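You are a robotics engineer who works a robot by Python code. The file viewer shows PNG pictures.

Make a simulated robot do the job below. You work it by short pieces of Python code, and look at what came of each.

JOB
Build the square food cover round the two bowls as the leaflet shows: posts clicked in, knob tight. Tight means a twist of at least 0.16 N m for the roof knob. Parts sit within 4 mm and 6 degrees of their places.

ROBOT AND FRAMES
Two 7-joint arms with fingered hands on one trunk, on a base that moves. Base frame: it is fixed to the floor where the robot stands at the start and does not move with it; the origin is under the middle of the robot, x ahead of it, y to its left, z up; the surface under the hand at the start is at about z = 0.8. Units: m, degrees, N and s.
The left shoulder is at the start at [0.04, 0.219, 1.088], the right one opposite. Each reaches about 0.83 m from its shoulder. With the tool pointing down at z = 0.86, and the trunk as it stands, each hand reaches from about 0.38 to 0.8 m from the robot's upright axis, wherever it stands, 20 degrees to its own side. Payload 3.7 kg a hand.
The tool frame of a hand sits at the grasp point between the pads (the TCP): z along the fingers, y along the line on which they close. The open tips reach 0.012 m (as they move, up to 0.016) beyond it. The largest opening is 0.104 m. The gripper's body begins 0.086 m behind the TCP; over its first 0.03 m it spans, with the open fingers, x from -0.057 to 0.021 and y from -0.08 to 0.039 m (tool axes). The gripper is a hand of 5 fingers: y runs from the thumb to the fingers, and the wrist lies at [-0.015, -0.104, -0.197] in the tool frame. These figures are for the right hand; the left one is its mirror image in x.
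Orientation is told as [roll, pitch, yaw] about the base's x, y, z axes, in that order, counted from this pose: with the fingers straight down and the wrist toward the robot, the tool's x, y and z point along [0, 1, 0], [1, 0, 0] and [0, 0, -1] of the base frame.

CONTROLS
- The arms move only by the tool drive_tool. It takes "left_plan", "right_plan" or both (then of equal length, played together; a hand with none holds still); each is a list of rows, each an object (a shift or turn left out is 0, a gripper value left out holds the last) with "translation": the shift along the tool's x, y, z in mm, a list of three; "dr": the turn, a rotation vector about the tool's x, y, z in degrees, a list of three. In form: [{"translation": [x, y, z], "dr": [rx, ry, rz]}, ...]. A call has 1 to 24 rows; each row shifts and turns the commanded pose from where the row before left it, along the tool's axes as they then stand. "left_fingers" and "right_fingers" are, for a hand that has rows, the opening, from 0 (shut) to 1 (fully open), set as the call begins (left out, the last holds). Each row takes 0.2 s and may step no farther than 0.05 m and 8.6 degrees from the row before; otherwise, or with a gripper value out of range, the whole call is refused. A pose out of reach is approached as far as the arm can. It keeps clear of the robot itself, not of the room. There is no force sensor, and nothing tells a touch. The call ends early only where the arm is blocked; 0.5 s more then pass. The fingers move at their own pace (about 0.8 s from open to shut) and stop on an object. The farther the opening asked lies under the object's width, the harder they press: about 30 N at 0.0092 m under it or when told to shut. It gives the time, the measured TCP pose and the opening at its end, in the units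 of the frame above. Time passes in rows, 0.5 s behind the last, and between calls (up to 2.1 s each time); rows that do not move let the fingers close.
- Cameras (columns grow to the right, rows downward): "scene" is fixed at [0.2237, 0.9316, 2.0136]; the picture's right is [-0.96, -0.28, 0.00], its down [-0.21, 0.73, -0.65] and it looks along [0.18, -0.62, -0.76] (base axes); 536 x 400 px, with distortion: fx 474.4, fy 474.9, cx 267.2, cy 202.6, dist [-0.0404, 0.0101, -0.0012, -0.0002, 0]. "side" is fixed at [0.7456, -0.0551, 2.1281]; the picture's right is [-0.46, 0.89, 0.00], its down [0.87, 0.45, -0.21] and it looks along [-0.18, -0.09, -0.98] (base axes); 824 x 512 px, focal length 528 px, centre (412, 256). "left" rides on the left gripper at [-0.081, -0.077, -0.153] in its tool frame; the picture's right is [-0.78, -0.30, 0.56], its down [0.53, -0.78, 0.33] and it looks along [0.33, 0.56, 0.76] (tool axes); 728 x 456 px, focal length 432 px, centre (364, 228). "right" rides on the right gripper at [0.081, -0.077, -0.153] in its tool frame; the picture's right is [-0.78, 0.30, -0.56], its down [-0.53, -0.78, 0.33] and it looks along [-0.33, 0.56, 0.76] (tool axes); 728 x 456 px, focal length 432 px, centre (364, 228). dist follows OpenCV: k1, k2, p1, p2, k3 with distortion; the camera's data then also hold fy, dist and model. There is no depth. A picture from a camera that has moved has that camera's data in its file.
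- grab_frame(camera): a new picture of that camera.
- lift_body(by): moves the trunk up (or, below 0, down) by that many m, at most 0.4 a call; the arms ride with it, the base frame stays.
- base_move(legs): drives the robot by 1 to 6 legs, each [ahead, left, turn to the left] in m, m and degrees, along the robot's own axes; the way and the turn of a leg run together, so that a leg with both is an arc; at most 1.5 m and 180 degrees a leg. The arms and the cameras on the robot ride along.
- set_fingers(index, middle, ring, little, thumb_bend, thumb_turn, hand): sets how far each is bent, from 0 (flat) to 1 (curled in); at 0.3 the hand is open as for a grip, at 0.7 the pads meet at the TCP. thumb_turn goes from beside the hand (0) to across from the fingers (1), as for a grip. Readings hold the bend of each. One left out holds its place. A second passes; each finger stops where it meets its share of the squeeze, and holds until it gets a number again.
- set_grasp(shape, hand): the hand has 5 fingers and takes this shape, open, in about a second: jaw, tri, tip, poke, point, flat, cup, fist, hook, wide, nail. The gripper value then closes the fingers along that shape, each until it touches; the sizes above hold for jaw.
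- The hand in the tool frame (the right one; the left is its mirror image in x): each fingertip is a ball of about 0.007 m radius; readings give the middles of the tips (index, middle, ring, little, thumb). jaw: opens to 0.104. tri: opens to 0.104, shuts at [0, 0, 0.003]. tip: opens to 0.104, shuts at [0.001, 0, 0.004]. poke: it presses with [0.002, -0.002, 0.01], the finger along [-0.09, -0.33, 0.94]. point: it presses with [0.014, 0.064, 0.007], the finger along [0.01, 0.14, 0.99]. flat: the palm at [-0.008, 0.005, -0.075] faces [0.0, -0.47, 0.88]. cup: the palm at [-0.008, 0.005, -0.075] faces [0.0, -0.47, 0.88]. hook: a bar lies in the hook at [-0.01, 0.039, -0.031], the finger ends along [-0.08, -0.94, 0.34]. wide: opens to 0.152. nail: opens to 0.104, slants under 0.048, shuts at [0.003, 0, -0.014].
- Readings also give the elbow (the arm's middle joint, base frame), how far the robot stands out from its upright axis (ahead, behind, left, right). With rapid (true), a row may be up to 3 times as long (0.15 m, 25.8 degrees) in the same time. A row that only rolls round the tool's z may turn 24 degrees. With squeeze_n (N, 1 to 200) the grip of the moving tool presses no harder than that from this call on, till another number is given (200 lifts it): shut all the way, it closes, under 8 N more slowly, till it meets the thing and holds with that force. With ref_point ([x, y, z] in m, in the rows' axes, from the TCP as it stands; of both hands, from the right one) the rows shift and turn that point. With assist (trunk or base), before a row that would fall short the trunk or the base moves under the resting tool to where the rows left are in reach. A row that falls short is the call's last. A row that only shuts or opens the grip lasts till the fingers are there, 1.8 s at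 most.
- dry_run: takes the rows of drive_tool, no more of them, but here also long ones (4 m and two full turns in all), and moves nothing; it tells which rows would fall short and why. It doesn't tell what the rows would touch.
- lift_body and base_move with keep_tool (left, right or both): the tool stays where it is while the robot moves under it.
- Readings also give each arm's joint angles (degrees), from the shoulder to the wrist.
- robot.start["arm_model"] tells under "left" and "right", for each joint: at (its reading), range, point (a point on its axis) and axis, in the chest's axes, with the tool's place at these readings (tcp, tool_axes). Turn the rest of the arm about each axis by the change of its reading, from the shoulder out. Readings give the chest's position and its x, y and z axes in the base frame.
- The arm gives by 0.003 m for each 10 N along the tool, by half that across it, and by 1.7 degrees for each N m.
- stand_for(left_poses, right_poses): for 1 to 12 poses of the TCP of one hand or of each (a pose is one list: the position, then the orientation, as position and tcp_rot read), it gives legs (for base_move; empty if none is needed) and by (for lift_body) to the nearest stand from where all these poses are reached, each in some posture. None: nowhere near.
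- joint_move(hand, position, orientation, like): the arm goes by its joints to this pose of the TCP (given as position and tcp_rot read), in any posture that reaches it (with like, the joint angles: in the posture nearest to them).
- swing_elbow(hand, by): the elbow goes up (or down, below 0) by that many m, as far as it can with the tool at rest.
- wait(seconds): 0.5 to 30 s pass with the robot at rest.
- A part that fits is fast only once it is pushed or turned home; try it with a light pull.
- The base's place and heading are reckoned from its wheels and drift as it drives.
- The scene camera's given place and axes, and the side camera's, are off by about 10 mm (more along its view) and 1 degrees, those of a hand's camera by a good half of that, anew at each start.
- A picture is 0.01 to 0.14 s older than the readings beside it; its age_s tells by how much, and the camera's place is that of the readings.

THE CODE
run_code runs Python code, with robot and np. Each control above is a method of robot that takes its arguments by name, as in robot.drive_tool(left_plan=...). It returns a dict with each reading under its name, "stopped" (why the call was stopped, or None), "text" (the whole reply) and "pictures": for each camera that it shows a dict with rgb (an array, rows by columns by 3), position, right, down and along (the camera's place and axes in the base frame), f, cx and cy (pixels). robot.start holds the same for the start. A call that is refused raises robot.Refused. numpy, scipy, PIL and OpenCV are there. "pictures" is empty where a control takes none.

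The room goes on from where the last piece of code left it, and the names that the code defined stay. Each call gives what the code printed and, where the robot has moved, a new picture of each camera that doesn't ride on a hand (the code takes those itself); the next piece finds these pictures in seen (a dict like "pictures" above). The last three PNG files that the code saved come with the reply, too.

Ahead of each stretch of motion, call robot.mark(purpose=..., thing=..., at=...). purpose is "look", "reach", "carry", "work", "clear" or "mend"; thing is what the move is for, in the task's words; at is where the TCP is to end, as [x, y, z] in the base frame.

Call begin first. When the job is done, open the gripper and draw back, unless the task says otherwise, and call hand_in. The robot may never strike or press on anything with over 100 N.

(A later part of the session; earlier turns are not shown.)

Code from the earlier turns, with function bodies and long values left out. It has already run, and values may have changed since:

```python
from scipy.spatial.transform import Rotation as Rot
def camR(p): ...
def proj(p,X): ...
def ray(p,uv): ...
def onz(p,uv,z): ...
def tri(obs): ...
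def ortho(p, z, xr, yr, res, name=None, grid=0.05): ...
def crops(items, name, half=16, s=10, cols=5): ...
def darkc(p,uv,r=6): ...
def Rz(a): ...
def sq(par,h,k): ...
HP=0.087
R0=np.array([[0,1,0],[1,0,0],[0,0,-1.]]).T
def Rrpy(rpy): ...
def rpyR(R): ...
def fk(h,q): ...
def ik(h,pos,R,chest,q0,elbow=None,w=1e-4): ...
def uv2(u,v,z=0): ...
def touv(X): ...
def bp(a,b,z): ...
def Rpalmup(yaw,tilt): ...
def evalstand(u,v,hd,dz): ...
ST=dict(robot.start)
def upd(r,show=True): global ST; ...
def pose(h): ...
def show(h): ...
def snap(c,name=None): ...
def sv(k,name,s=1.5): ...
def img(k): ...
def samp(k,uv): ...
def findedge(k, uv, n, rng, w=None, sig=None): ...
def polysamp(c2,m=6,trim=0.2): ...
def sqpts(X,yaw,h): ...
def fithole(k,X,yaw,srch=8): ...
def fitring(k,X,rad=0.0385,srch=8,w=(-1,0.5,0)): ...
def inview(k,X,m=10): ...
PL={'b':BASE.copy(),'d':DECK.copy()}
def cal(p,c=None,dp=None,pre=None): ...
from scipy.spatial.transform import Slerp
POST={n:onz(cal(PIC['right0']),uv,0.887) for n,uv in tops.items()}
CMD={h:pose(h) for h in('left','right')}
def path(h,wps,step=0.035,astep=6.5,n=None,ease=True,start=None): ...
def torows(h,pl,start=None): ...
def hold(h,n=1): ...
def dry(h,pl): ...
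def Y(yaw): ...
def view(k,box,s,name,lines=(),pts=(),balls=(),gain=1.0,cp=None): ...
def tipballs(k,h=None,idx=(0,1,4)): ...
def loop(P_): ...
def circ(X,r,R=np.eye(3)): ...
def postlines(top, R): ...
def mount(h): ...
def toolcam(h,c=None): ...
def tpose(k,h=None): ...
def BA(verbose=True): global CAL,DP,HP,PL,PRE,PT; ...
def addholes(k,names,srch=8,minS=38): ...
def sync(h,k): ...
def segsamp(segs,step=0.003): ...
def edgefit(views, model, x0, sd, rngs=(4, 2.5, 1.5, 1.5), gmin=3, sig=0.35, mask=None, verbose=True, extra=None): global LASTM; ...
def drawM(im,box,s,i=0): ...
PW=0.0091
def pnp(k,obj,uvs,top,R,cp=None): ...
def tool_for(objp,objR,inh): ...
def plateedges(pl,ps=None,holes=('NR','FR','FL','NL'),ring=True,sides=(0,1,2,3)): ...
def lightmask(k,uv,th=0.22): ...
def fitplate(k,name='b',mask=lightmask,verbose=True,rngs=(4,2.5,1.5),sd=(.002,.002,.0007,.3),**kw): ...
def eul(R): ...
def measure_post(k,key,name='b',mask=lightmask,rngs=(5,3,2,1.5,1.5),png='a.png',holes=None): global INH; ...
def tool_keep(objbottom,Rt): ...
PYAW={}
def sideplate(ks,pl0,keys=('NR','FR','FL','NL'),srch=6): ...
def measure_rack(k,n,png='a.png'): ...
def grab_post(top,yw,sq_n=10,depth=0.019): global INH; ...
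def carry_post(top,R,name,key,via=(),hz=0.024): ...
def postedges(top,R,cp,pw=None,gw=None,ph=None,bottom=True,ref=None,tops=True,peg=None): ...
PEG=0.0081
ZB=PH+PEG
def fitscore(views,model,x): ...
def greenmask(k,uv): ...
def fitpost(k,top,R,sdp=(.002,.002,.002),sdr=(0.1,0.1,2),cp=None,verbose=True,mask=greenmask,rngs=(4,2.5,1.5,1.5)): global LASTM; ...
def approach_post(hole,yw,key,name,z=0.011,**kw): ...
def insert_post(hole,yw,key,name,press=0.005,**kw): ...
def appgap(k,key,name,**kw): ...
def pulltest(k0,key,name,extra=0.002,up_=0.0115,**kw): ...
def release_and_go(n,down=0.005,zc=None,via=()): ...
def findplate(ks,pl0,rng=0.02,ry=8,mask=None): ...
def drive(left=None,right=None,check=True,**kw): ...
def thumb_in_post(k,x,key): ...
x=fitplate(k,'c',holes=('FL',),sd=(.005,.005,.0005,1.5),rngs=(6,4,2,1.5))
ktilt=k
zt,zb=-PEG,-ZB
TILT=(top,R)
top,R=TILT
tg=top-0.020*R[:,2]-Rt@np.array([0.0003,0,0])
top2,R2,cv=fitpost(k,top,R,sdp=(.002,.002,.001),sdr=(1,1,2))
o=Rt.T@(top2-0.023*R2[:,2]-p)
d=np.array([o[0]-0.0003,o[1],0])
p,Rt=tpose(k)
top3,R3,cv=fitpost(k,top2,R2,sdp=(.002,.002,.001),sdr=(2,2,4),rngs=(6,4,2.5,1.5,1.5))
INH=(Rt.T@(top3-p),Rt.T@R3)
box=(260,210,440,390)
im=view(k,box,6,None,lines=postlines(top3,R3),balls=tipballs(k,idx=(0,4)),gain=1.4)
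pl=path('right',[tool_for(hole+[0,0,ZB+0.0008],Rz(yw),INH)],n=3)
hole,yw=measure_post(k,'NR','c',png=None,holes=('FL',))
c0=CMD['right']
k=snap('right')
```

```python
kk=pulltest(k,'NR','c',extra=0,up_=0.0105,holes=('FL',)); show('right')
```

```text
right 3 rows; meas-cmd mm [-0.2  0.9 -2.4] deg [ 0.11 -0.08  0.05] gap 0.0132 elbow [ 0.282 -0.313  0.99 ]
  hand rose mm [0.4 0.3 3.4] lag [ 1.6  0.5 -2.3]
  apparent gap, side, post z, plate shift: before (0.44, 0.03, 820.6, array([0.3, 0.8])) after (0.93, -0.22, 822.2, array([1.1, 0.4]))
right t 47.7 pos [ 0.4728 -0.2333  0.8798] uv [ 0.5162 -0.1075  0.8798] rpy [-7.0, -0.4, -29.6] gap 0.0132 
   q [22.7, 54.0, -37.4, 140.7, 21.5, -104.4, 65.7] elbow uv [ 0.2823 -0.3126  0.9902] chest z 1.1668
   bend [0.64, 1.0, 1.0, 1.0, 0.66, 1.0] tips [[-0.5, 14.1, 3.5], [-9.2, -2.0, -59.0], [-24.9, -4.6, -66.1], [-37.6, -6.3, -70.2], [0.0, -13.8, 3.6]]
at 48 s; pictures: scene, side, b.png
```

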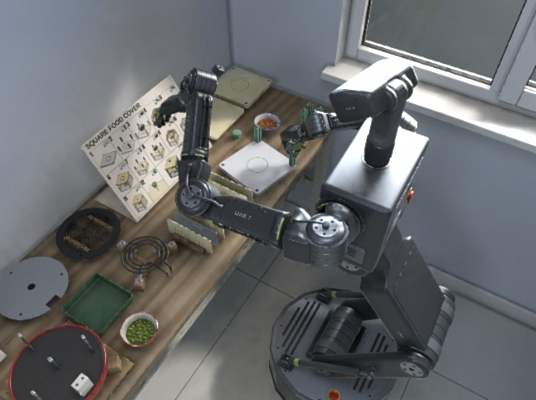

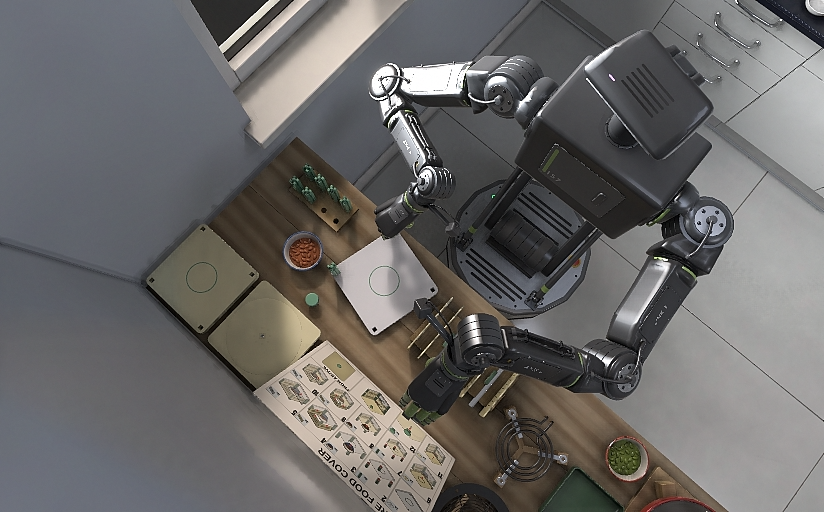

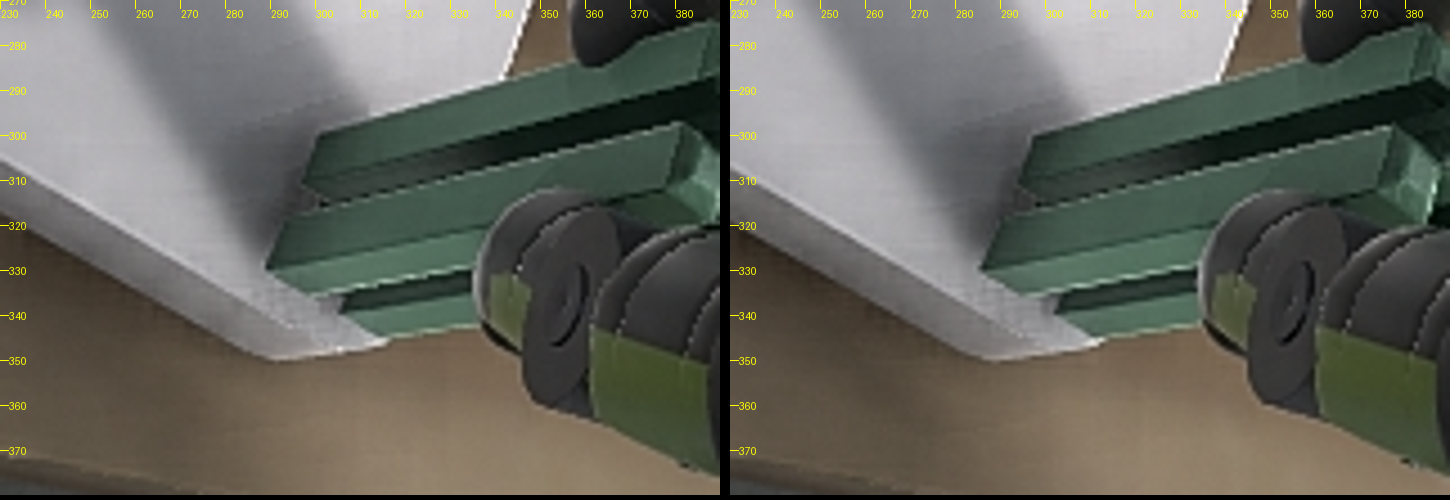

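```python
def release_and_go(n,down=0.005,zc=None,via=(),Rup=None,rf=0.4):
    p1,R1=CMD['right']
    if down: drive(right=[(p1-[0,0,z],R1) for z in (down*0.6,down)])
    p,R=CMD['right']; zc=zc or p[2]+0.042; Rup=R if Rup is None else Rup
    robot.mark(purpose='clear',thing='post',at=list(np.r_[p[:2],zc]))
    if n is None: return
    tg=np.r_[POST[n][:2],0.912]
    robot.mark(purpose='reach',thing='post',at=list(np.r_[POST[n][:2],0.869]))
    mid=0.3*p+0.7*tg; mid[2]=max(0.928,0.5*zc+0.5*0.92+0.008)
    Rm=Slerp([0,1],Rot.from_matrix([Rup,Y(PYAW[n])]))(0.7).as_matrix()
    drive(right=hold('right',1)+path('right',[(np.r_[p[:2],zc],Rup)]+list(via)+[(mid,Rm),(tg,Y(PYAW[n]))],step=0.034),rf=rf)
    return snap('right')
def replate(name='c',rng=0.01):
    ks=snap('side'); old=PL[name].copy()
    PL[name]=findplate(ks,PL[name],rng,4.5); x2=fitplate(ks,name,sd=(.005,.005,.0001,1.5),rngs=(2,1.5),mask=None,verbose=False); PL[name]=x2; print('plate now',x2,'moved',((x2-old)*[1000,1000,1000,1]).round(1))
k=release_and_go('B3',down=0.0045,Rup=Rrpy([-5,5,-28])); top,yw=measure_rack(k,'B3'); show('right'); replate()
```

```text
right 2 rows; meas-cmd mm [ 0.   0.1 -1.2] deg [0.07 0.05 0.25] gap 0.0133 elbow [ 0.28  -0.315  0.99 ]
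right 11 rows; meas-cmd mm [ 0.5 -1.9 -1.1] deg [-0.08 -0.29  0.  ] gap 0.0409 elbow [ 0.203 -0.381  1.202]
  post scores [120] [0.0001 0.0002 0.0004 0.1212 0.0946 0.2804]
  post in tool [ 2.8 -1.7 21.3] vs map [-0.4  0.7  1.6] [  0.09  -0.03 -14.55]
right t 52.2 pos [ 0.4849 -0.4762  0.9109] uv [ 0.5887 -0.3396  0.9109] rpy [0.0, -0.3, -14.6] gap 0.0409 
   q [8.7, 97.7, -26.1, 102.8, 82.7, -35.0, 17.5] elbow uv [ 0.2032 -0.3815  1.2019] chest z 1.1667
   bend [0.53, 0.93, 0.95, 0.96, 0.55, 1.0] tips [[0.4, 27.3, 4.4], [-9.4, -3.3, -46.8], [-25.0, -7.8, -55.4], [-36.1, -7.5, -61.2], [-0.1, -28.5, 3.5]]
plate now [  0.588   -0.2069   0.82   -28.9316] moved [-0.8  0.1  0.   0.1]
at 52 s; pictures: scene, side, a.png
```

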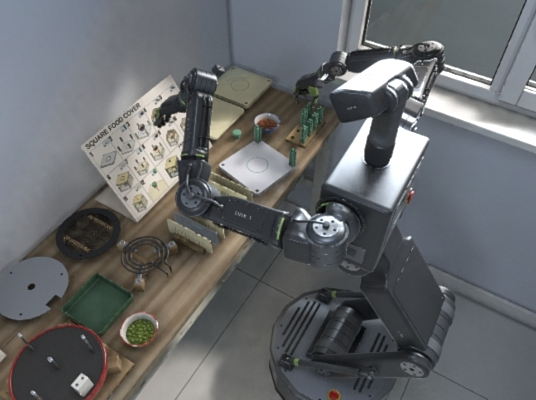

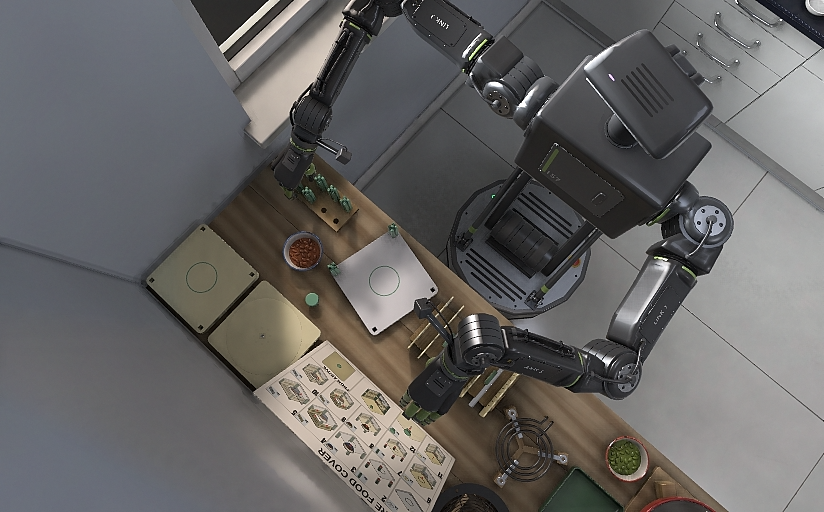

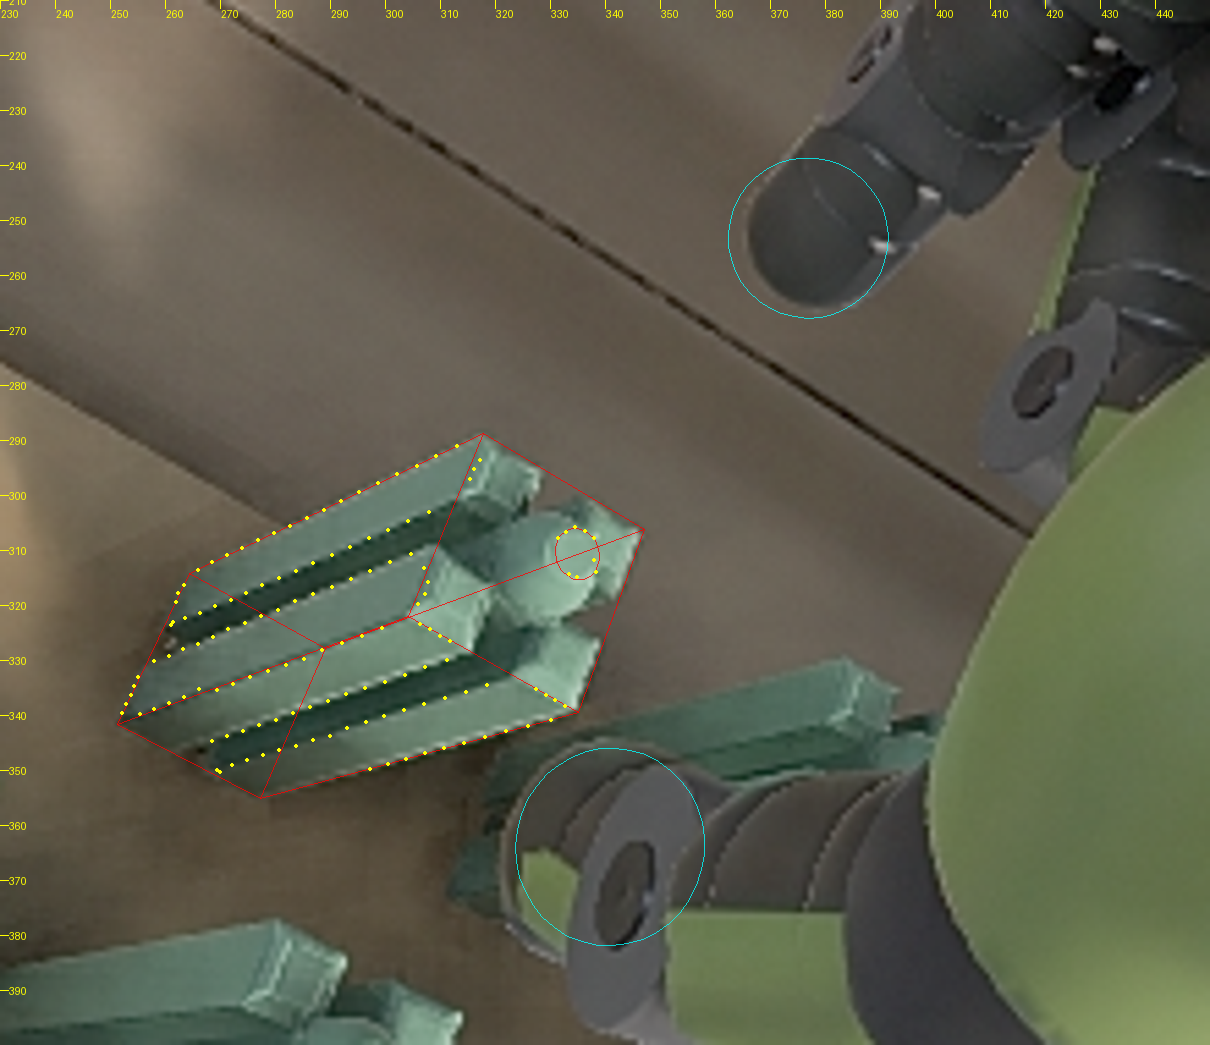

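```python
for n in POST: POST[n][2]=0.890
def grab_post(top,yw,depth=0.020,R=None):
    global INH
    R=Y(yw) if R is None else R; tg=top-[0,0,depth]-R@np.array([0.0002,-0.0003,0])
    drive(right=path('right',[(tg+[0,0,0.028],R),(tg,R)],n=5),rf=0.25)
    k=snap('right'); p,Rt=tpose(k)
    top2,R2,cv=fitpost(k,top,Rz(yw),sdp=(.002,.002,.0007),sdr=(.2,.2,2)); o=Rt.T@(top2-[0,0,0.023]-p); print('  grip point in tool',(o*1000).round(1),eul(R2))
    CMD['right']=(p,Rt); d=np.array([o[0]-0.0002,o[1],0])
    drive(right=[(p+Rt@d,Rt)]*2,rf=0.08,squeeze_n=10)
    k=snap('right'); p,Rt=tpose(k); print('  tips',np.array(ST['right_fingertips'])[[0,4]]*1000)
    top3,R3,cv=fitpost(k,top2,R2,sdp=(.002,.002,.001),sdr=(2,2,4),rngs=(6,4,2.5,1.5,1.5)); INH=(Rt.T@(top3-p),Rt.T@R3); print('  held: post in tool',(INH[0]*1000).round(1),eul(R3))
    box=(260,210,440,390); im=view(k,box,5,None,lines=postlines(top3,R3),balls=tipballs(k,idx=(0,4)),gain=1.4); drawM(im,box,5).save('c.png')
    CMD['right']=(p,Rt); return top3,R3
top,R=grab_post(top,yw)
if np.abs(eul(Rz(-yw)@R)).max()<5:
    k=carry_post(top,R,'c','FL',via=[(uv2(0.594,-0.315,0.936),-15),(uv2(0.598,-0.14,0.945),-22)])
    hole,yw=measure_post(k,'FL','c',holes=('FL','NL')); show('right'); sv(k,'b.png')
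```

```text
right 5 rows; meas-cmd mm [ 0.1  1.7 -2.2] deg [-0.05  0.22 -0.05] gap 0.0281 elbow [ 0.208 -0.383  1.171]
  post scores [116] [0.0001 0.0002 0.0004 0.1175 0.0796 0.216 ]
  grip point in tool [-1.  -0.2  2.3] [ -0.    -0.06 -15.4 ]
right 2 rows; meas-cmd mm [ 1.   1.6 -0.5] deg [-0.03 -0.04  0.04] gap 0.0146 elbow [ 0.208 -0.383  1.171]
  tips [[  1.8  12.6   4.1]
 [ -0.2 -15.9   2.8]]
  post scores [91, 106, 103, 96, 93] [0.0002 0.0003 0.0005 0.1463 0.0947 0.2315]
  held: post in tool [ -2.2  -0.5 -20.5] [  1.92   0.06 -15.47]
right 16 rows; meas-cmd mm [-1.3  0.4  0.8] deg [ 0.19 -0.14  0.29] gap 0.0096 elbow [ 0.434 -0.175  0.998]
  post scores [89, 88, 102, 101, 92] [0.0001 0.0005 0.0006 0.1621 0.0757 0.261 ]
  in-hand bottom [-1.6 -1.1 59. ] change [-2.2 -0.9  3.2] rot change [ 2.1 -0.  -2.5]
  fit: n 184 used 43 inl 41 medres px 0.17
  plate [ 1.4 -0.4 -0.6] -28.79
  bottom-hole mm [-4.1 -2.2 22.9] tilt/yaw [0.2  2.25 2.71]
right t 58.3 pos [ 0.7059 -0.1715  0.9006] uv [0.7264 0.0107 0.9006] rpy [-1.8, 0.2, -27.8] gap 0.0096 
   q [52.5, 23.0, -47.6, 93.7, 20.8, -95.2, 54.6] elbow uv [ 0.4341 -0.1751  0.998 ] chest z 1.1661
   bend [0.67, 1.0, 1.0, 1.0, 0.66, 1.0] tips [[0.7, 10.1, 4.5], [-8.1, -3.0, -56.8], [-24.6, -4.6, -63.7], [-37.3, -5.9, -68.9], [0.0, -13.2, 2.8]]
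at 58 s; pictures: scene, side, c.png, a.png, b.png
```

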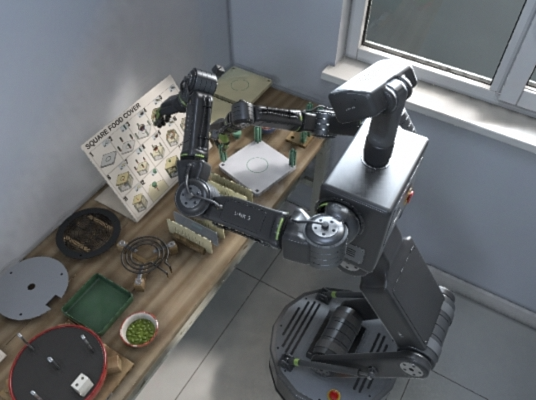

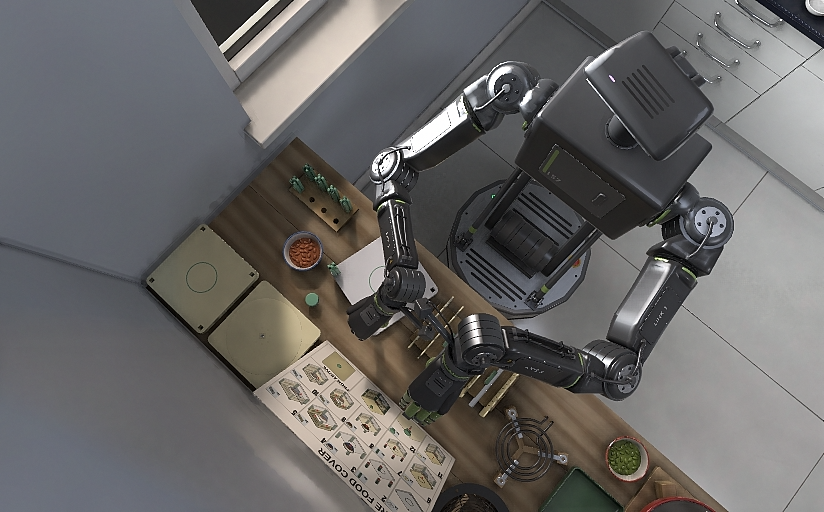

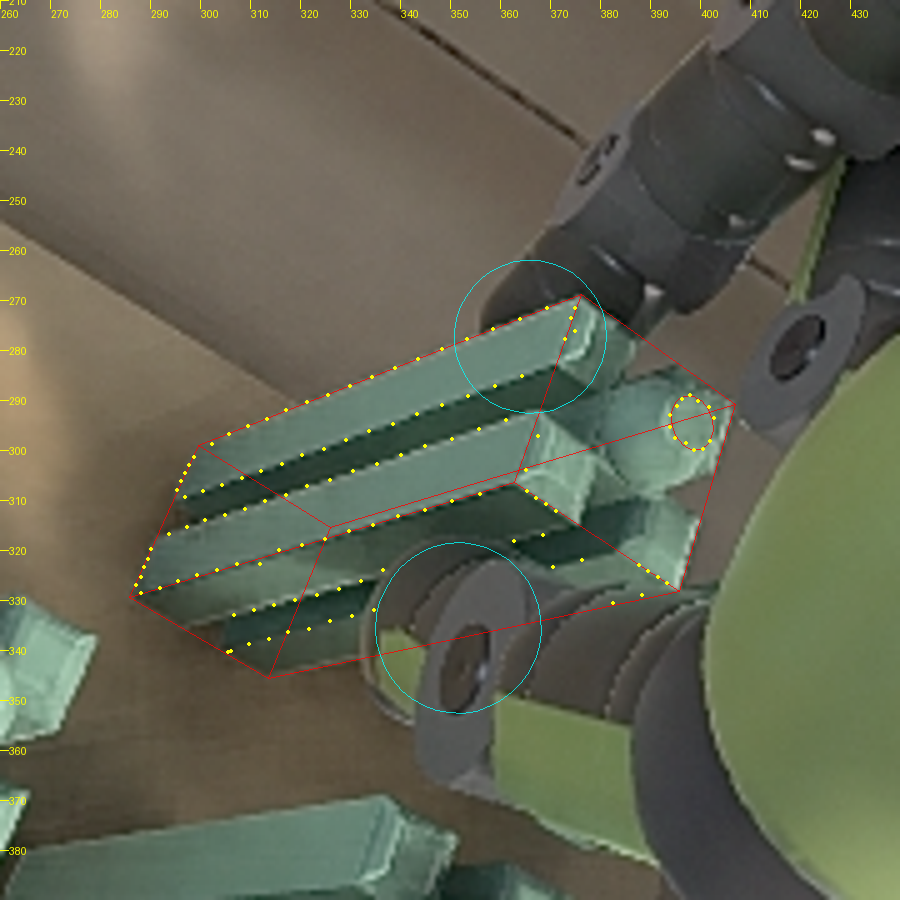

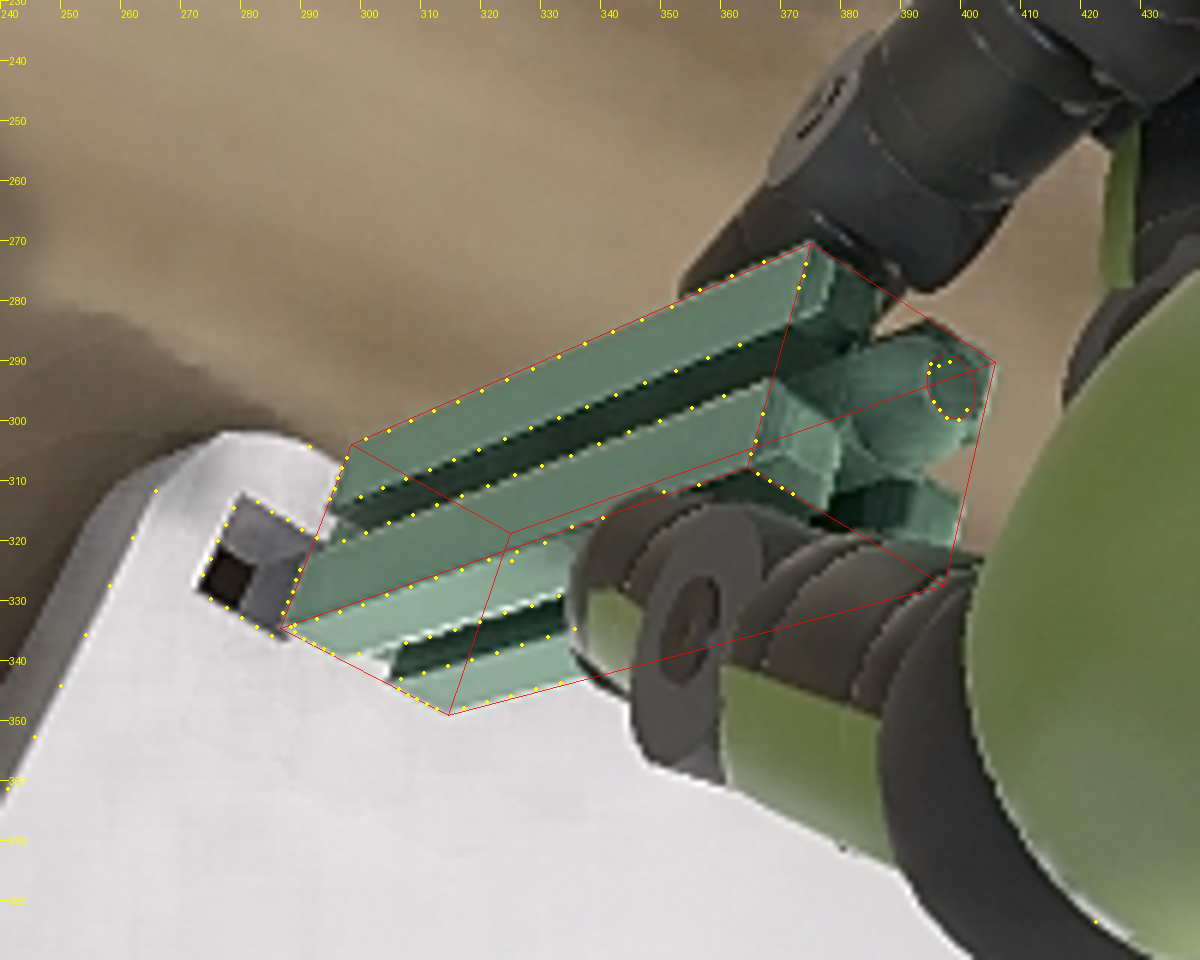

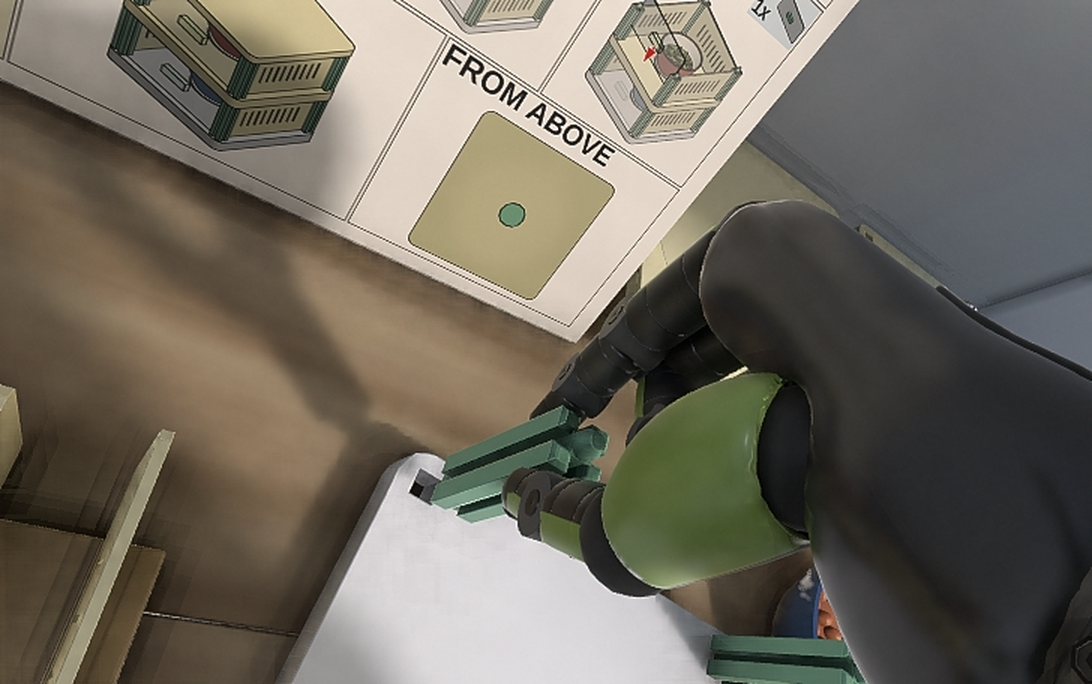

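```python
hole,yw=approach_post(hole,yw,'FL','c',holes=('NL',),png='c.png')
p,Rt=CMD['right']; e=p+Rt@(INH[0]+INH[1]@[0,0,-ZB])-hole
if np.linalg.norm(e[:2])<0.003:
    k=insert_post(hole,yw,'FL','c',press=0.006,holes=('NL',)); show('right')
```

```text
right 4 rows; meas-cmd mm [ 0.  -0.6 -0.2] deg [-0.09 -0.12 -0.41] gap 0.0101 elbow [ 0.431 -0.169  0.988]
  lag [-0.1  0.9  0.6]
  post scores [83, 84, 94, 93, 92] [0.0002 0.0005 0.0006 0.1821 0.0791 0.3722]
  in-hand bottom [-1.2 -1.5 59.9] change [ 0.5 -0.4  0.8] rot change [ 0.9  0.8 -1.5]
  fit: n 164 used 27 inl 25 medres px 0.12
  plate [ 0.4  0.4 -0.2] -28.64
  bottom-hole mm [ 0.94  0.24 10.34] tilt/yaw [0.71 0.76 0.98]
right 6 rows; meas-cmd mm [-0.8 -1.4  0.9] deg [ 0.14  0.02 -0.07] gap 0.01 elbow [ 0.43  -0.17   0.982]
  lag [ 0.5 -1.7  0.9]
  post scores [87, 88, 106, 105, 95] [0.0001 0.0005 0.0006 0.1662 0.0697 0.2623]
  in-hand bottom [-0.9 -0.9 55.3] change [ 0.3  0.5 -4.6] rot change [-0.3  0.   0.6]
  fit: n 164 used 26 inl 26 medres px 0.1
  plate [0.6 0.1 0.2] -28.77
  bottom-hole mm [ 0.72 -0.95 -0.85] tilt/yaw [-0.03 -0.38 -0.57]
right t 61.1 pos [ 0.7063 -0.1692  0.8745] uv [0.7262 0.013  0.8745] rpy [-2.6, -2.8, -31.8] gap 0.01 
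   q [49.7, 21.6, -50.3, 92.9, 13.6, -94.0, 59.9] elbow uv [ 0.4305 -0.1696  0.982 ] chest z 1.1661
   bend [0.66, 0.98, 0.99, 1.0, 0.65, 1.0] tips [[0.5, 11.1, 3.5], [-8.8, -3.5, -53.7], [-24.6, -6.2, -62.1], [-35.2, -7.2, -67.4], [-0.2, -11.9, 1.8]]
at 61 s; pictures: scene, side, c.png, a.png
```

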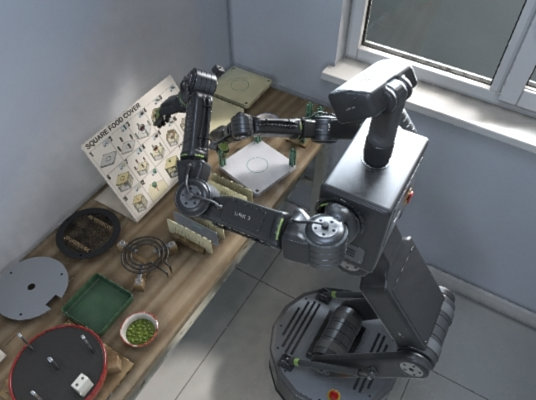

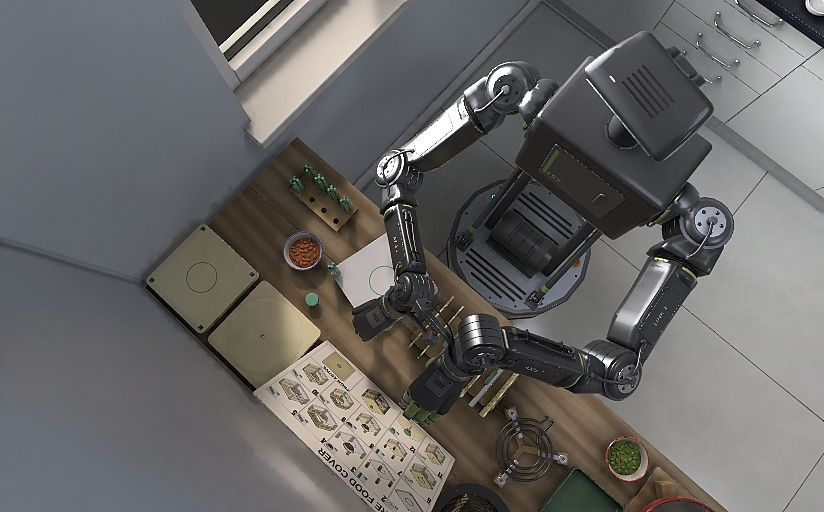

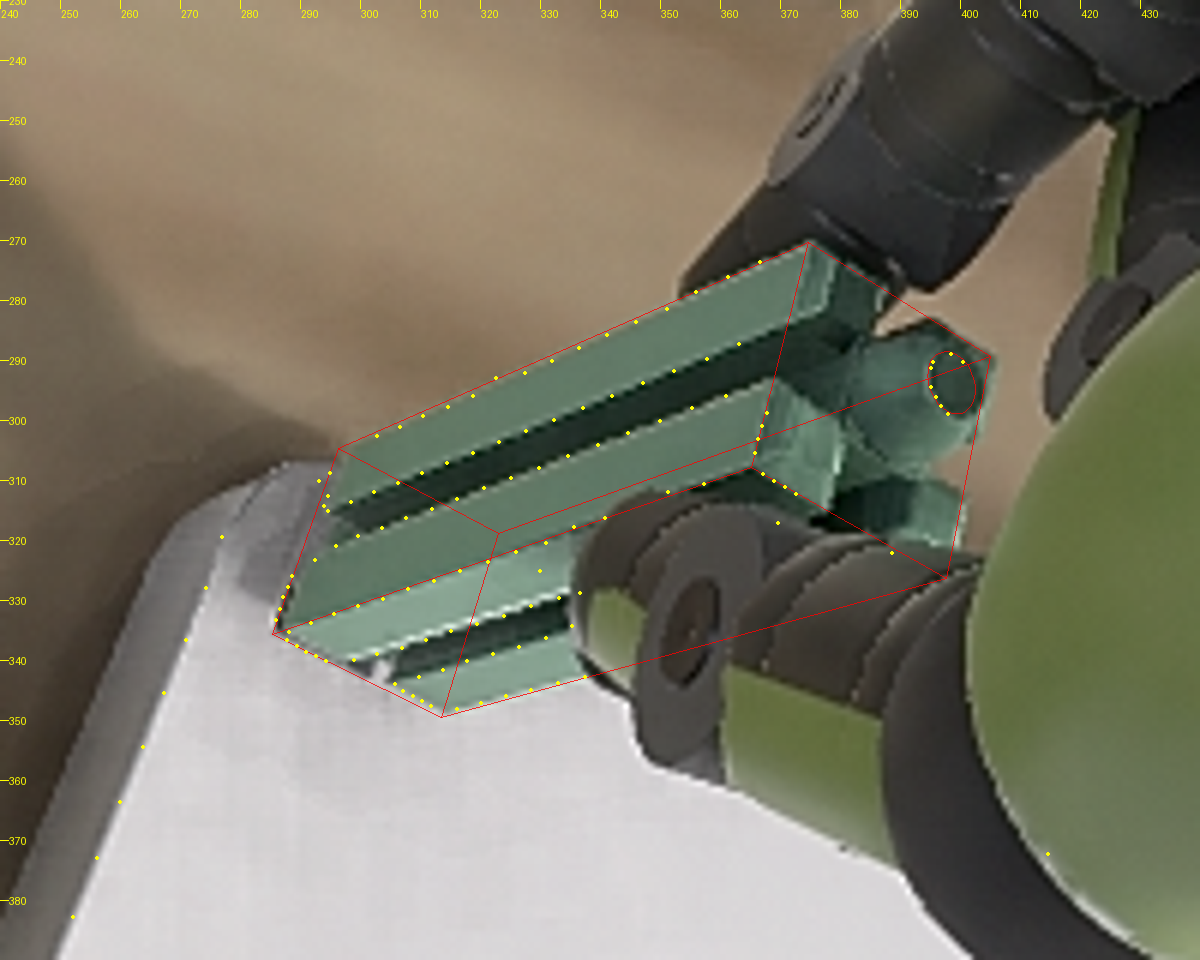

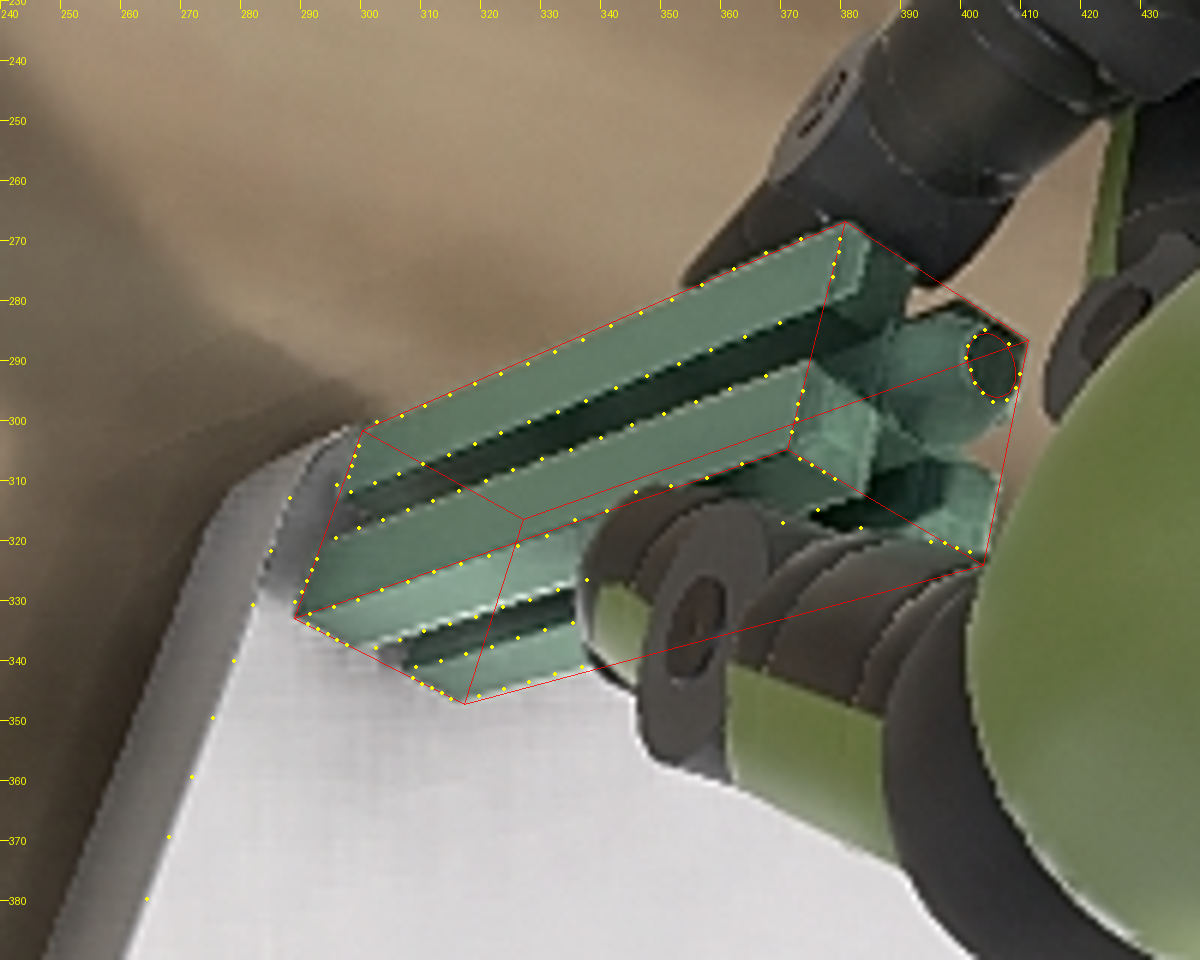

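```python
p1,R1=CMD['right']
drive(right=[(p1,R1),(p1,R1)]+[(p1-[0,0,z],R1) for z in (0.002,0.004,0.0055)],rf=0.02,squeeze_n=12); c0=CMD['right']
k=snap('right'); print('  lag',((tpose(k)[0]-c0[0])*1000).round(1)); r=measure_post(k,'FL','c',holes=('NL',)); CMD['right']=c0; show('right')
```

```text
right 5 rows; meas-cmd mm [-0.4 -0.2  4.1] deg [-0.04 -0.46 -0.17] gap 0.0106 elbow [ 0.424 -0.167  0.983]
  lag [ 0.6 -2.1  4. ]
  post scores [84, 100, 99, 91, 93] [0.0001 0.0005 0.0006 0.1727 0.07   0.2691]
  in-hand bottom [-1.3 -1.1 54.1] change [-0.4 -0.2 -1.2] rot change [ 0.3 -0.2 -0. ]
  fit: n 164 used 26 inl 24 medres px 0.09
  plate [ 0.4 -0.1 -0.4] -28.82
  bottom-hole mm [ 0.86 -1.23 -1.41] tilt/yaw [-0.01 -0.3  -0.55]
right t 62.3 pos [ 0.7067 -0.168   0.8722] uv [0.7263 0.0143 0.8722] rpy [-2.5, -3.3, -31.9] gap 0.0106 
   q [49.5, 21.5, -50.4, 92.7, 13.2, -93.5, 60.1] elbow uv [ 0.4243 -0.1666  0.983 ] chest z 1.166
   bend [0.68, 1.0, 1.0, 1.0, 0.66, 1.0] tips [[1.5, 10.4, 4.0], [-8.0, -2.8, -58.7], [-25.6, -3.8, -65.4], [-37.2, -5.6, -70.4], [-0.3, -11.4, 1.7]]
at 62 s; pictures: scene, side, a.png
```

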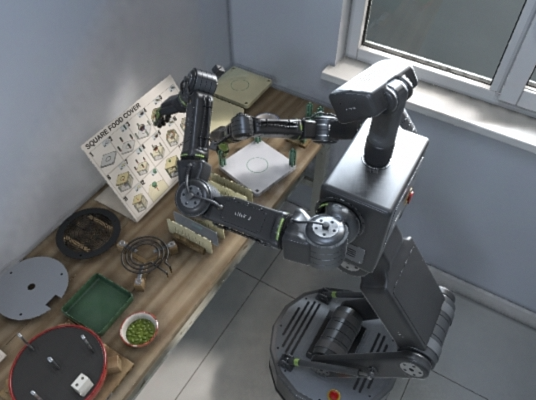

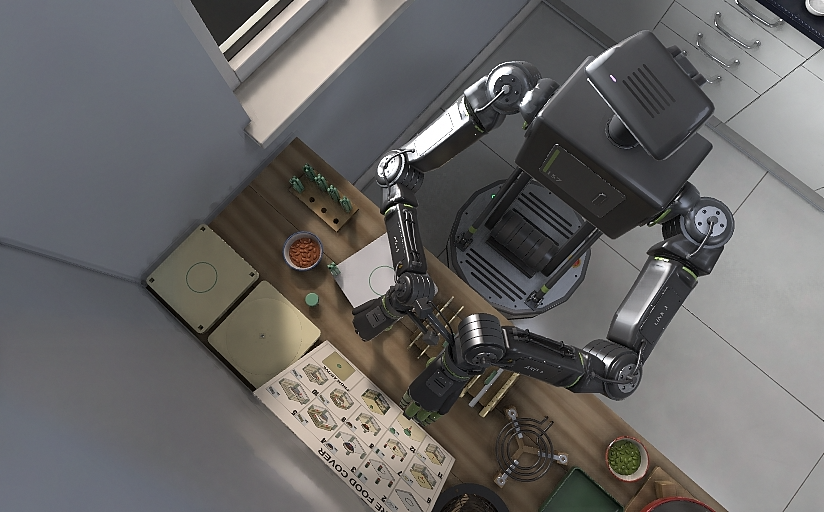

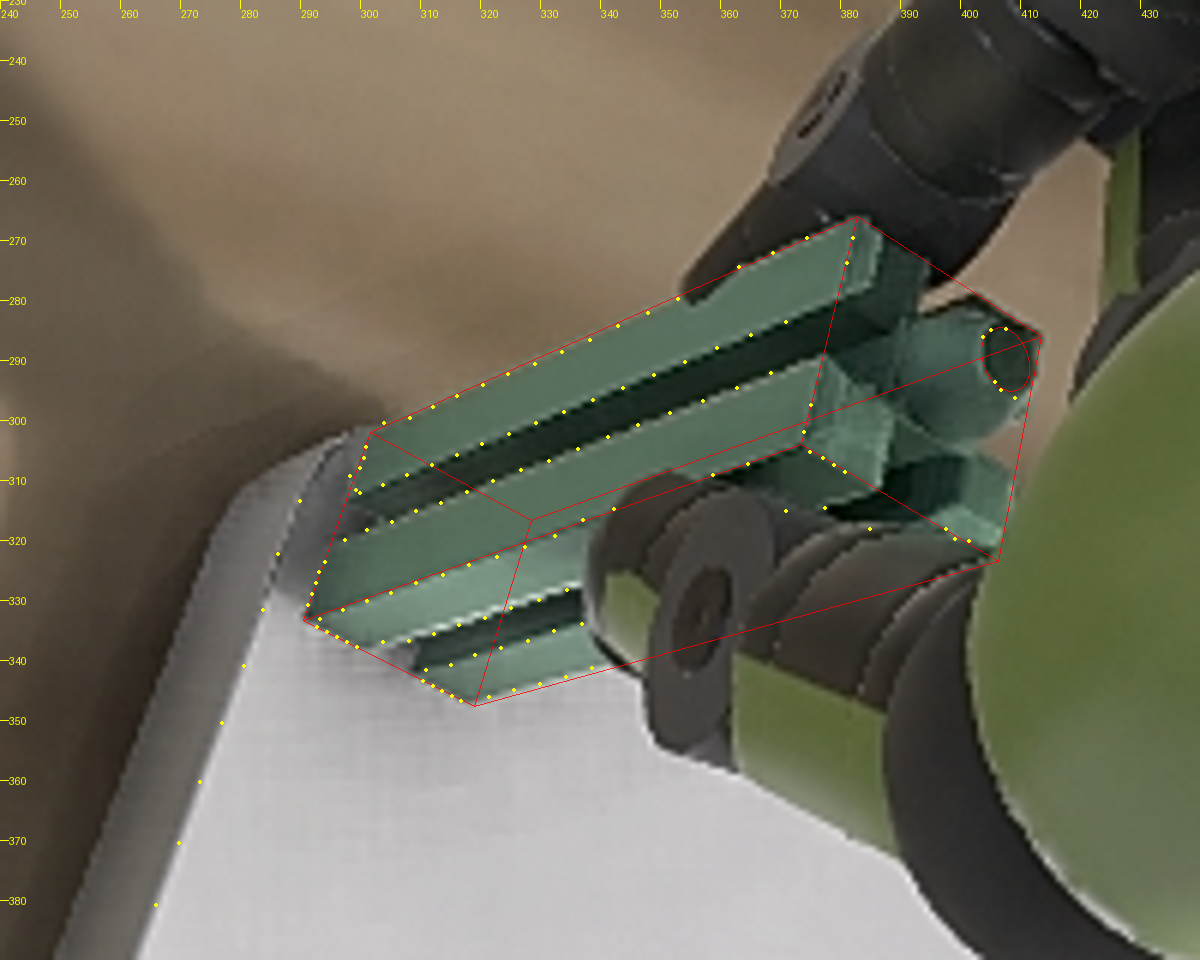

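```python
kk=pulltest(k,'FL','c',extra=0.001,up_=0.011,holes=('NL',)); show('right')
```

```text
right 5 rows; meas-cmd mm [ 1.5  0.3 -3.3] deg [0.02 0.21 0.02] gap 0.0106 elbow [ 0.427 -0.167  0.982]
  hand rose mm [-1.1  1.5  3.2] lag [-0.6 -0.6 -2.8]
  apparent gap, side, post z, plate shift: before (0.75, 0.62, 818.6, array([ 0.4, -0.1])) after (4.03, 0.39, 819.4, array([0.3, 1.6]))
right t 63.8 pos [ 0.7086 -0.1675  0.8748] uv [0.728  0.0153 0.8748] rpy [-2.8, -2.7, -31.7] gap 0.0106 
   q [49.8, 21.4, -50.2, 93.1, 13.7, -94.5, 59.7] elbow uv [ 0.4273 -0.1665  0.9825] chest z 1.1661
   bend [0.7, 1.0, 1.0, 1.0, 0.66, 1.0] tips [[0.6, 9.1, 2.9], [-8.0, -2.8, -58.7], [-24.8, -4.0, -65.7], [-37.2, -5.6, -70.4], [1.0, -11.4, 2.6]]
at 64 s; pictures: scene, side, b.png
```

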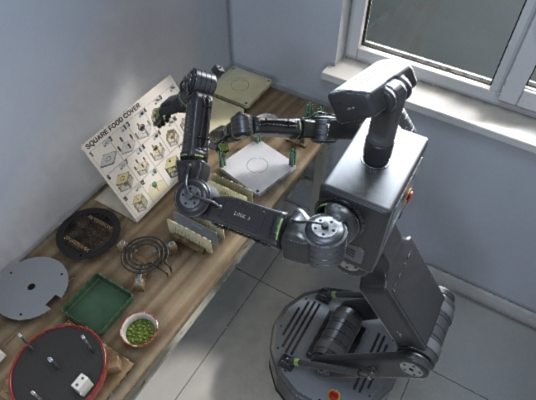

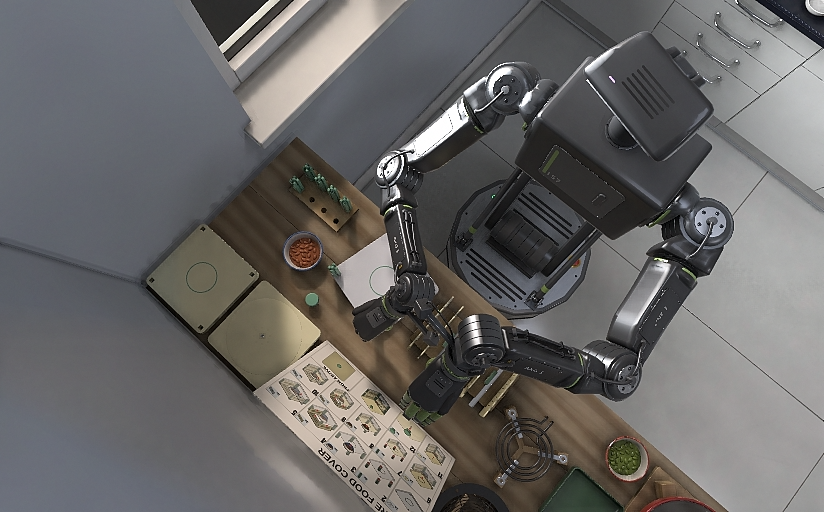

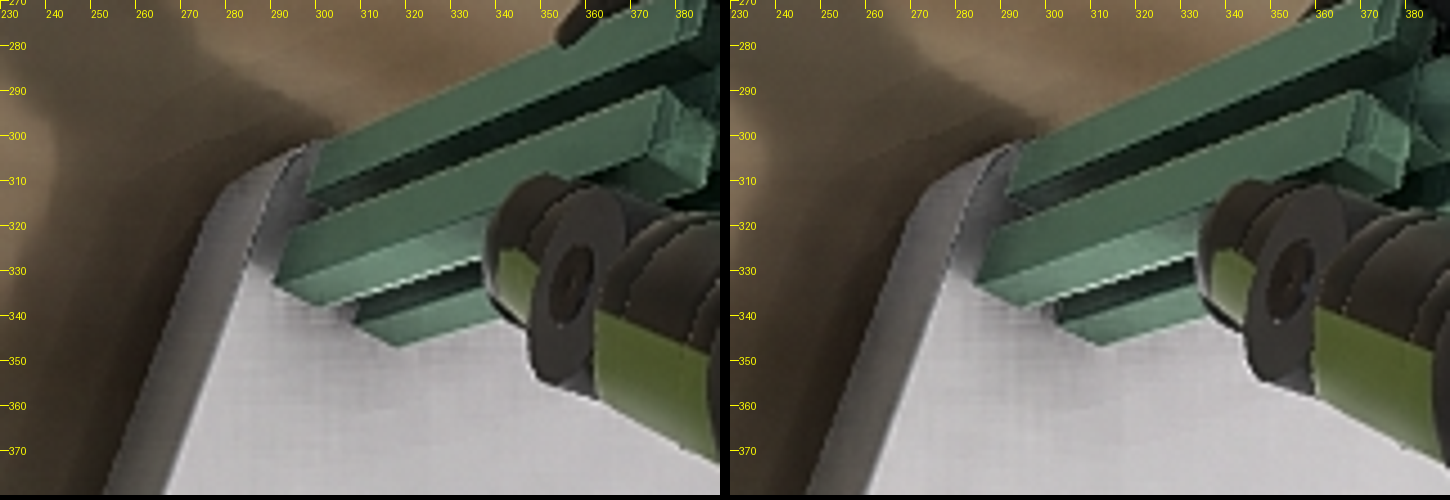

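```python
def ease_off(down=0.005):
    p1,R1=CMD['right']
    drive(right=[(p1-[0,0,z],R1) for z in (down*0.6,down)],rf=0.10)
    robot.mark(purpose='clear',thing='post',at=list(CMD['right'][0]+[0,0,0.04]))
    drive(right=hold('right',1),rf=0.19); print('  tips',np.array(ST['right_fingertips'])[[0,4]]*1000)
ease_off(); replate()
k=snap('right'); sv(k,'b.png')
```

```text
right 2 rows; meas-cmd mm [-0.1 -1.   0.6] deg [-0.02 -0.24 -0.07] gap 0.01 elbow [ 0.428 -0.165  0.982]
right 1 rows; meas-cmd mm [-1.8 -0.1 -0.4] deg [ 0.   -0.02  0.02] gap 0.021 elbow [ 0.425 -0.166  0.981]
  tips [[  1.6  10.9   2.2]
 [  0.8 -17.9   3. ]]
plate now [  0.5879  -0.2057   0.82   -28.5405] moved [-0.1  1.3  0.   0.4]
at 65 s; pictures: scene, side, b.png
```

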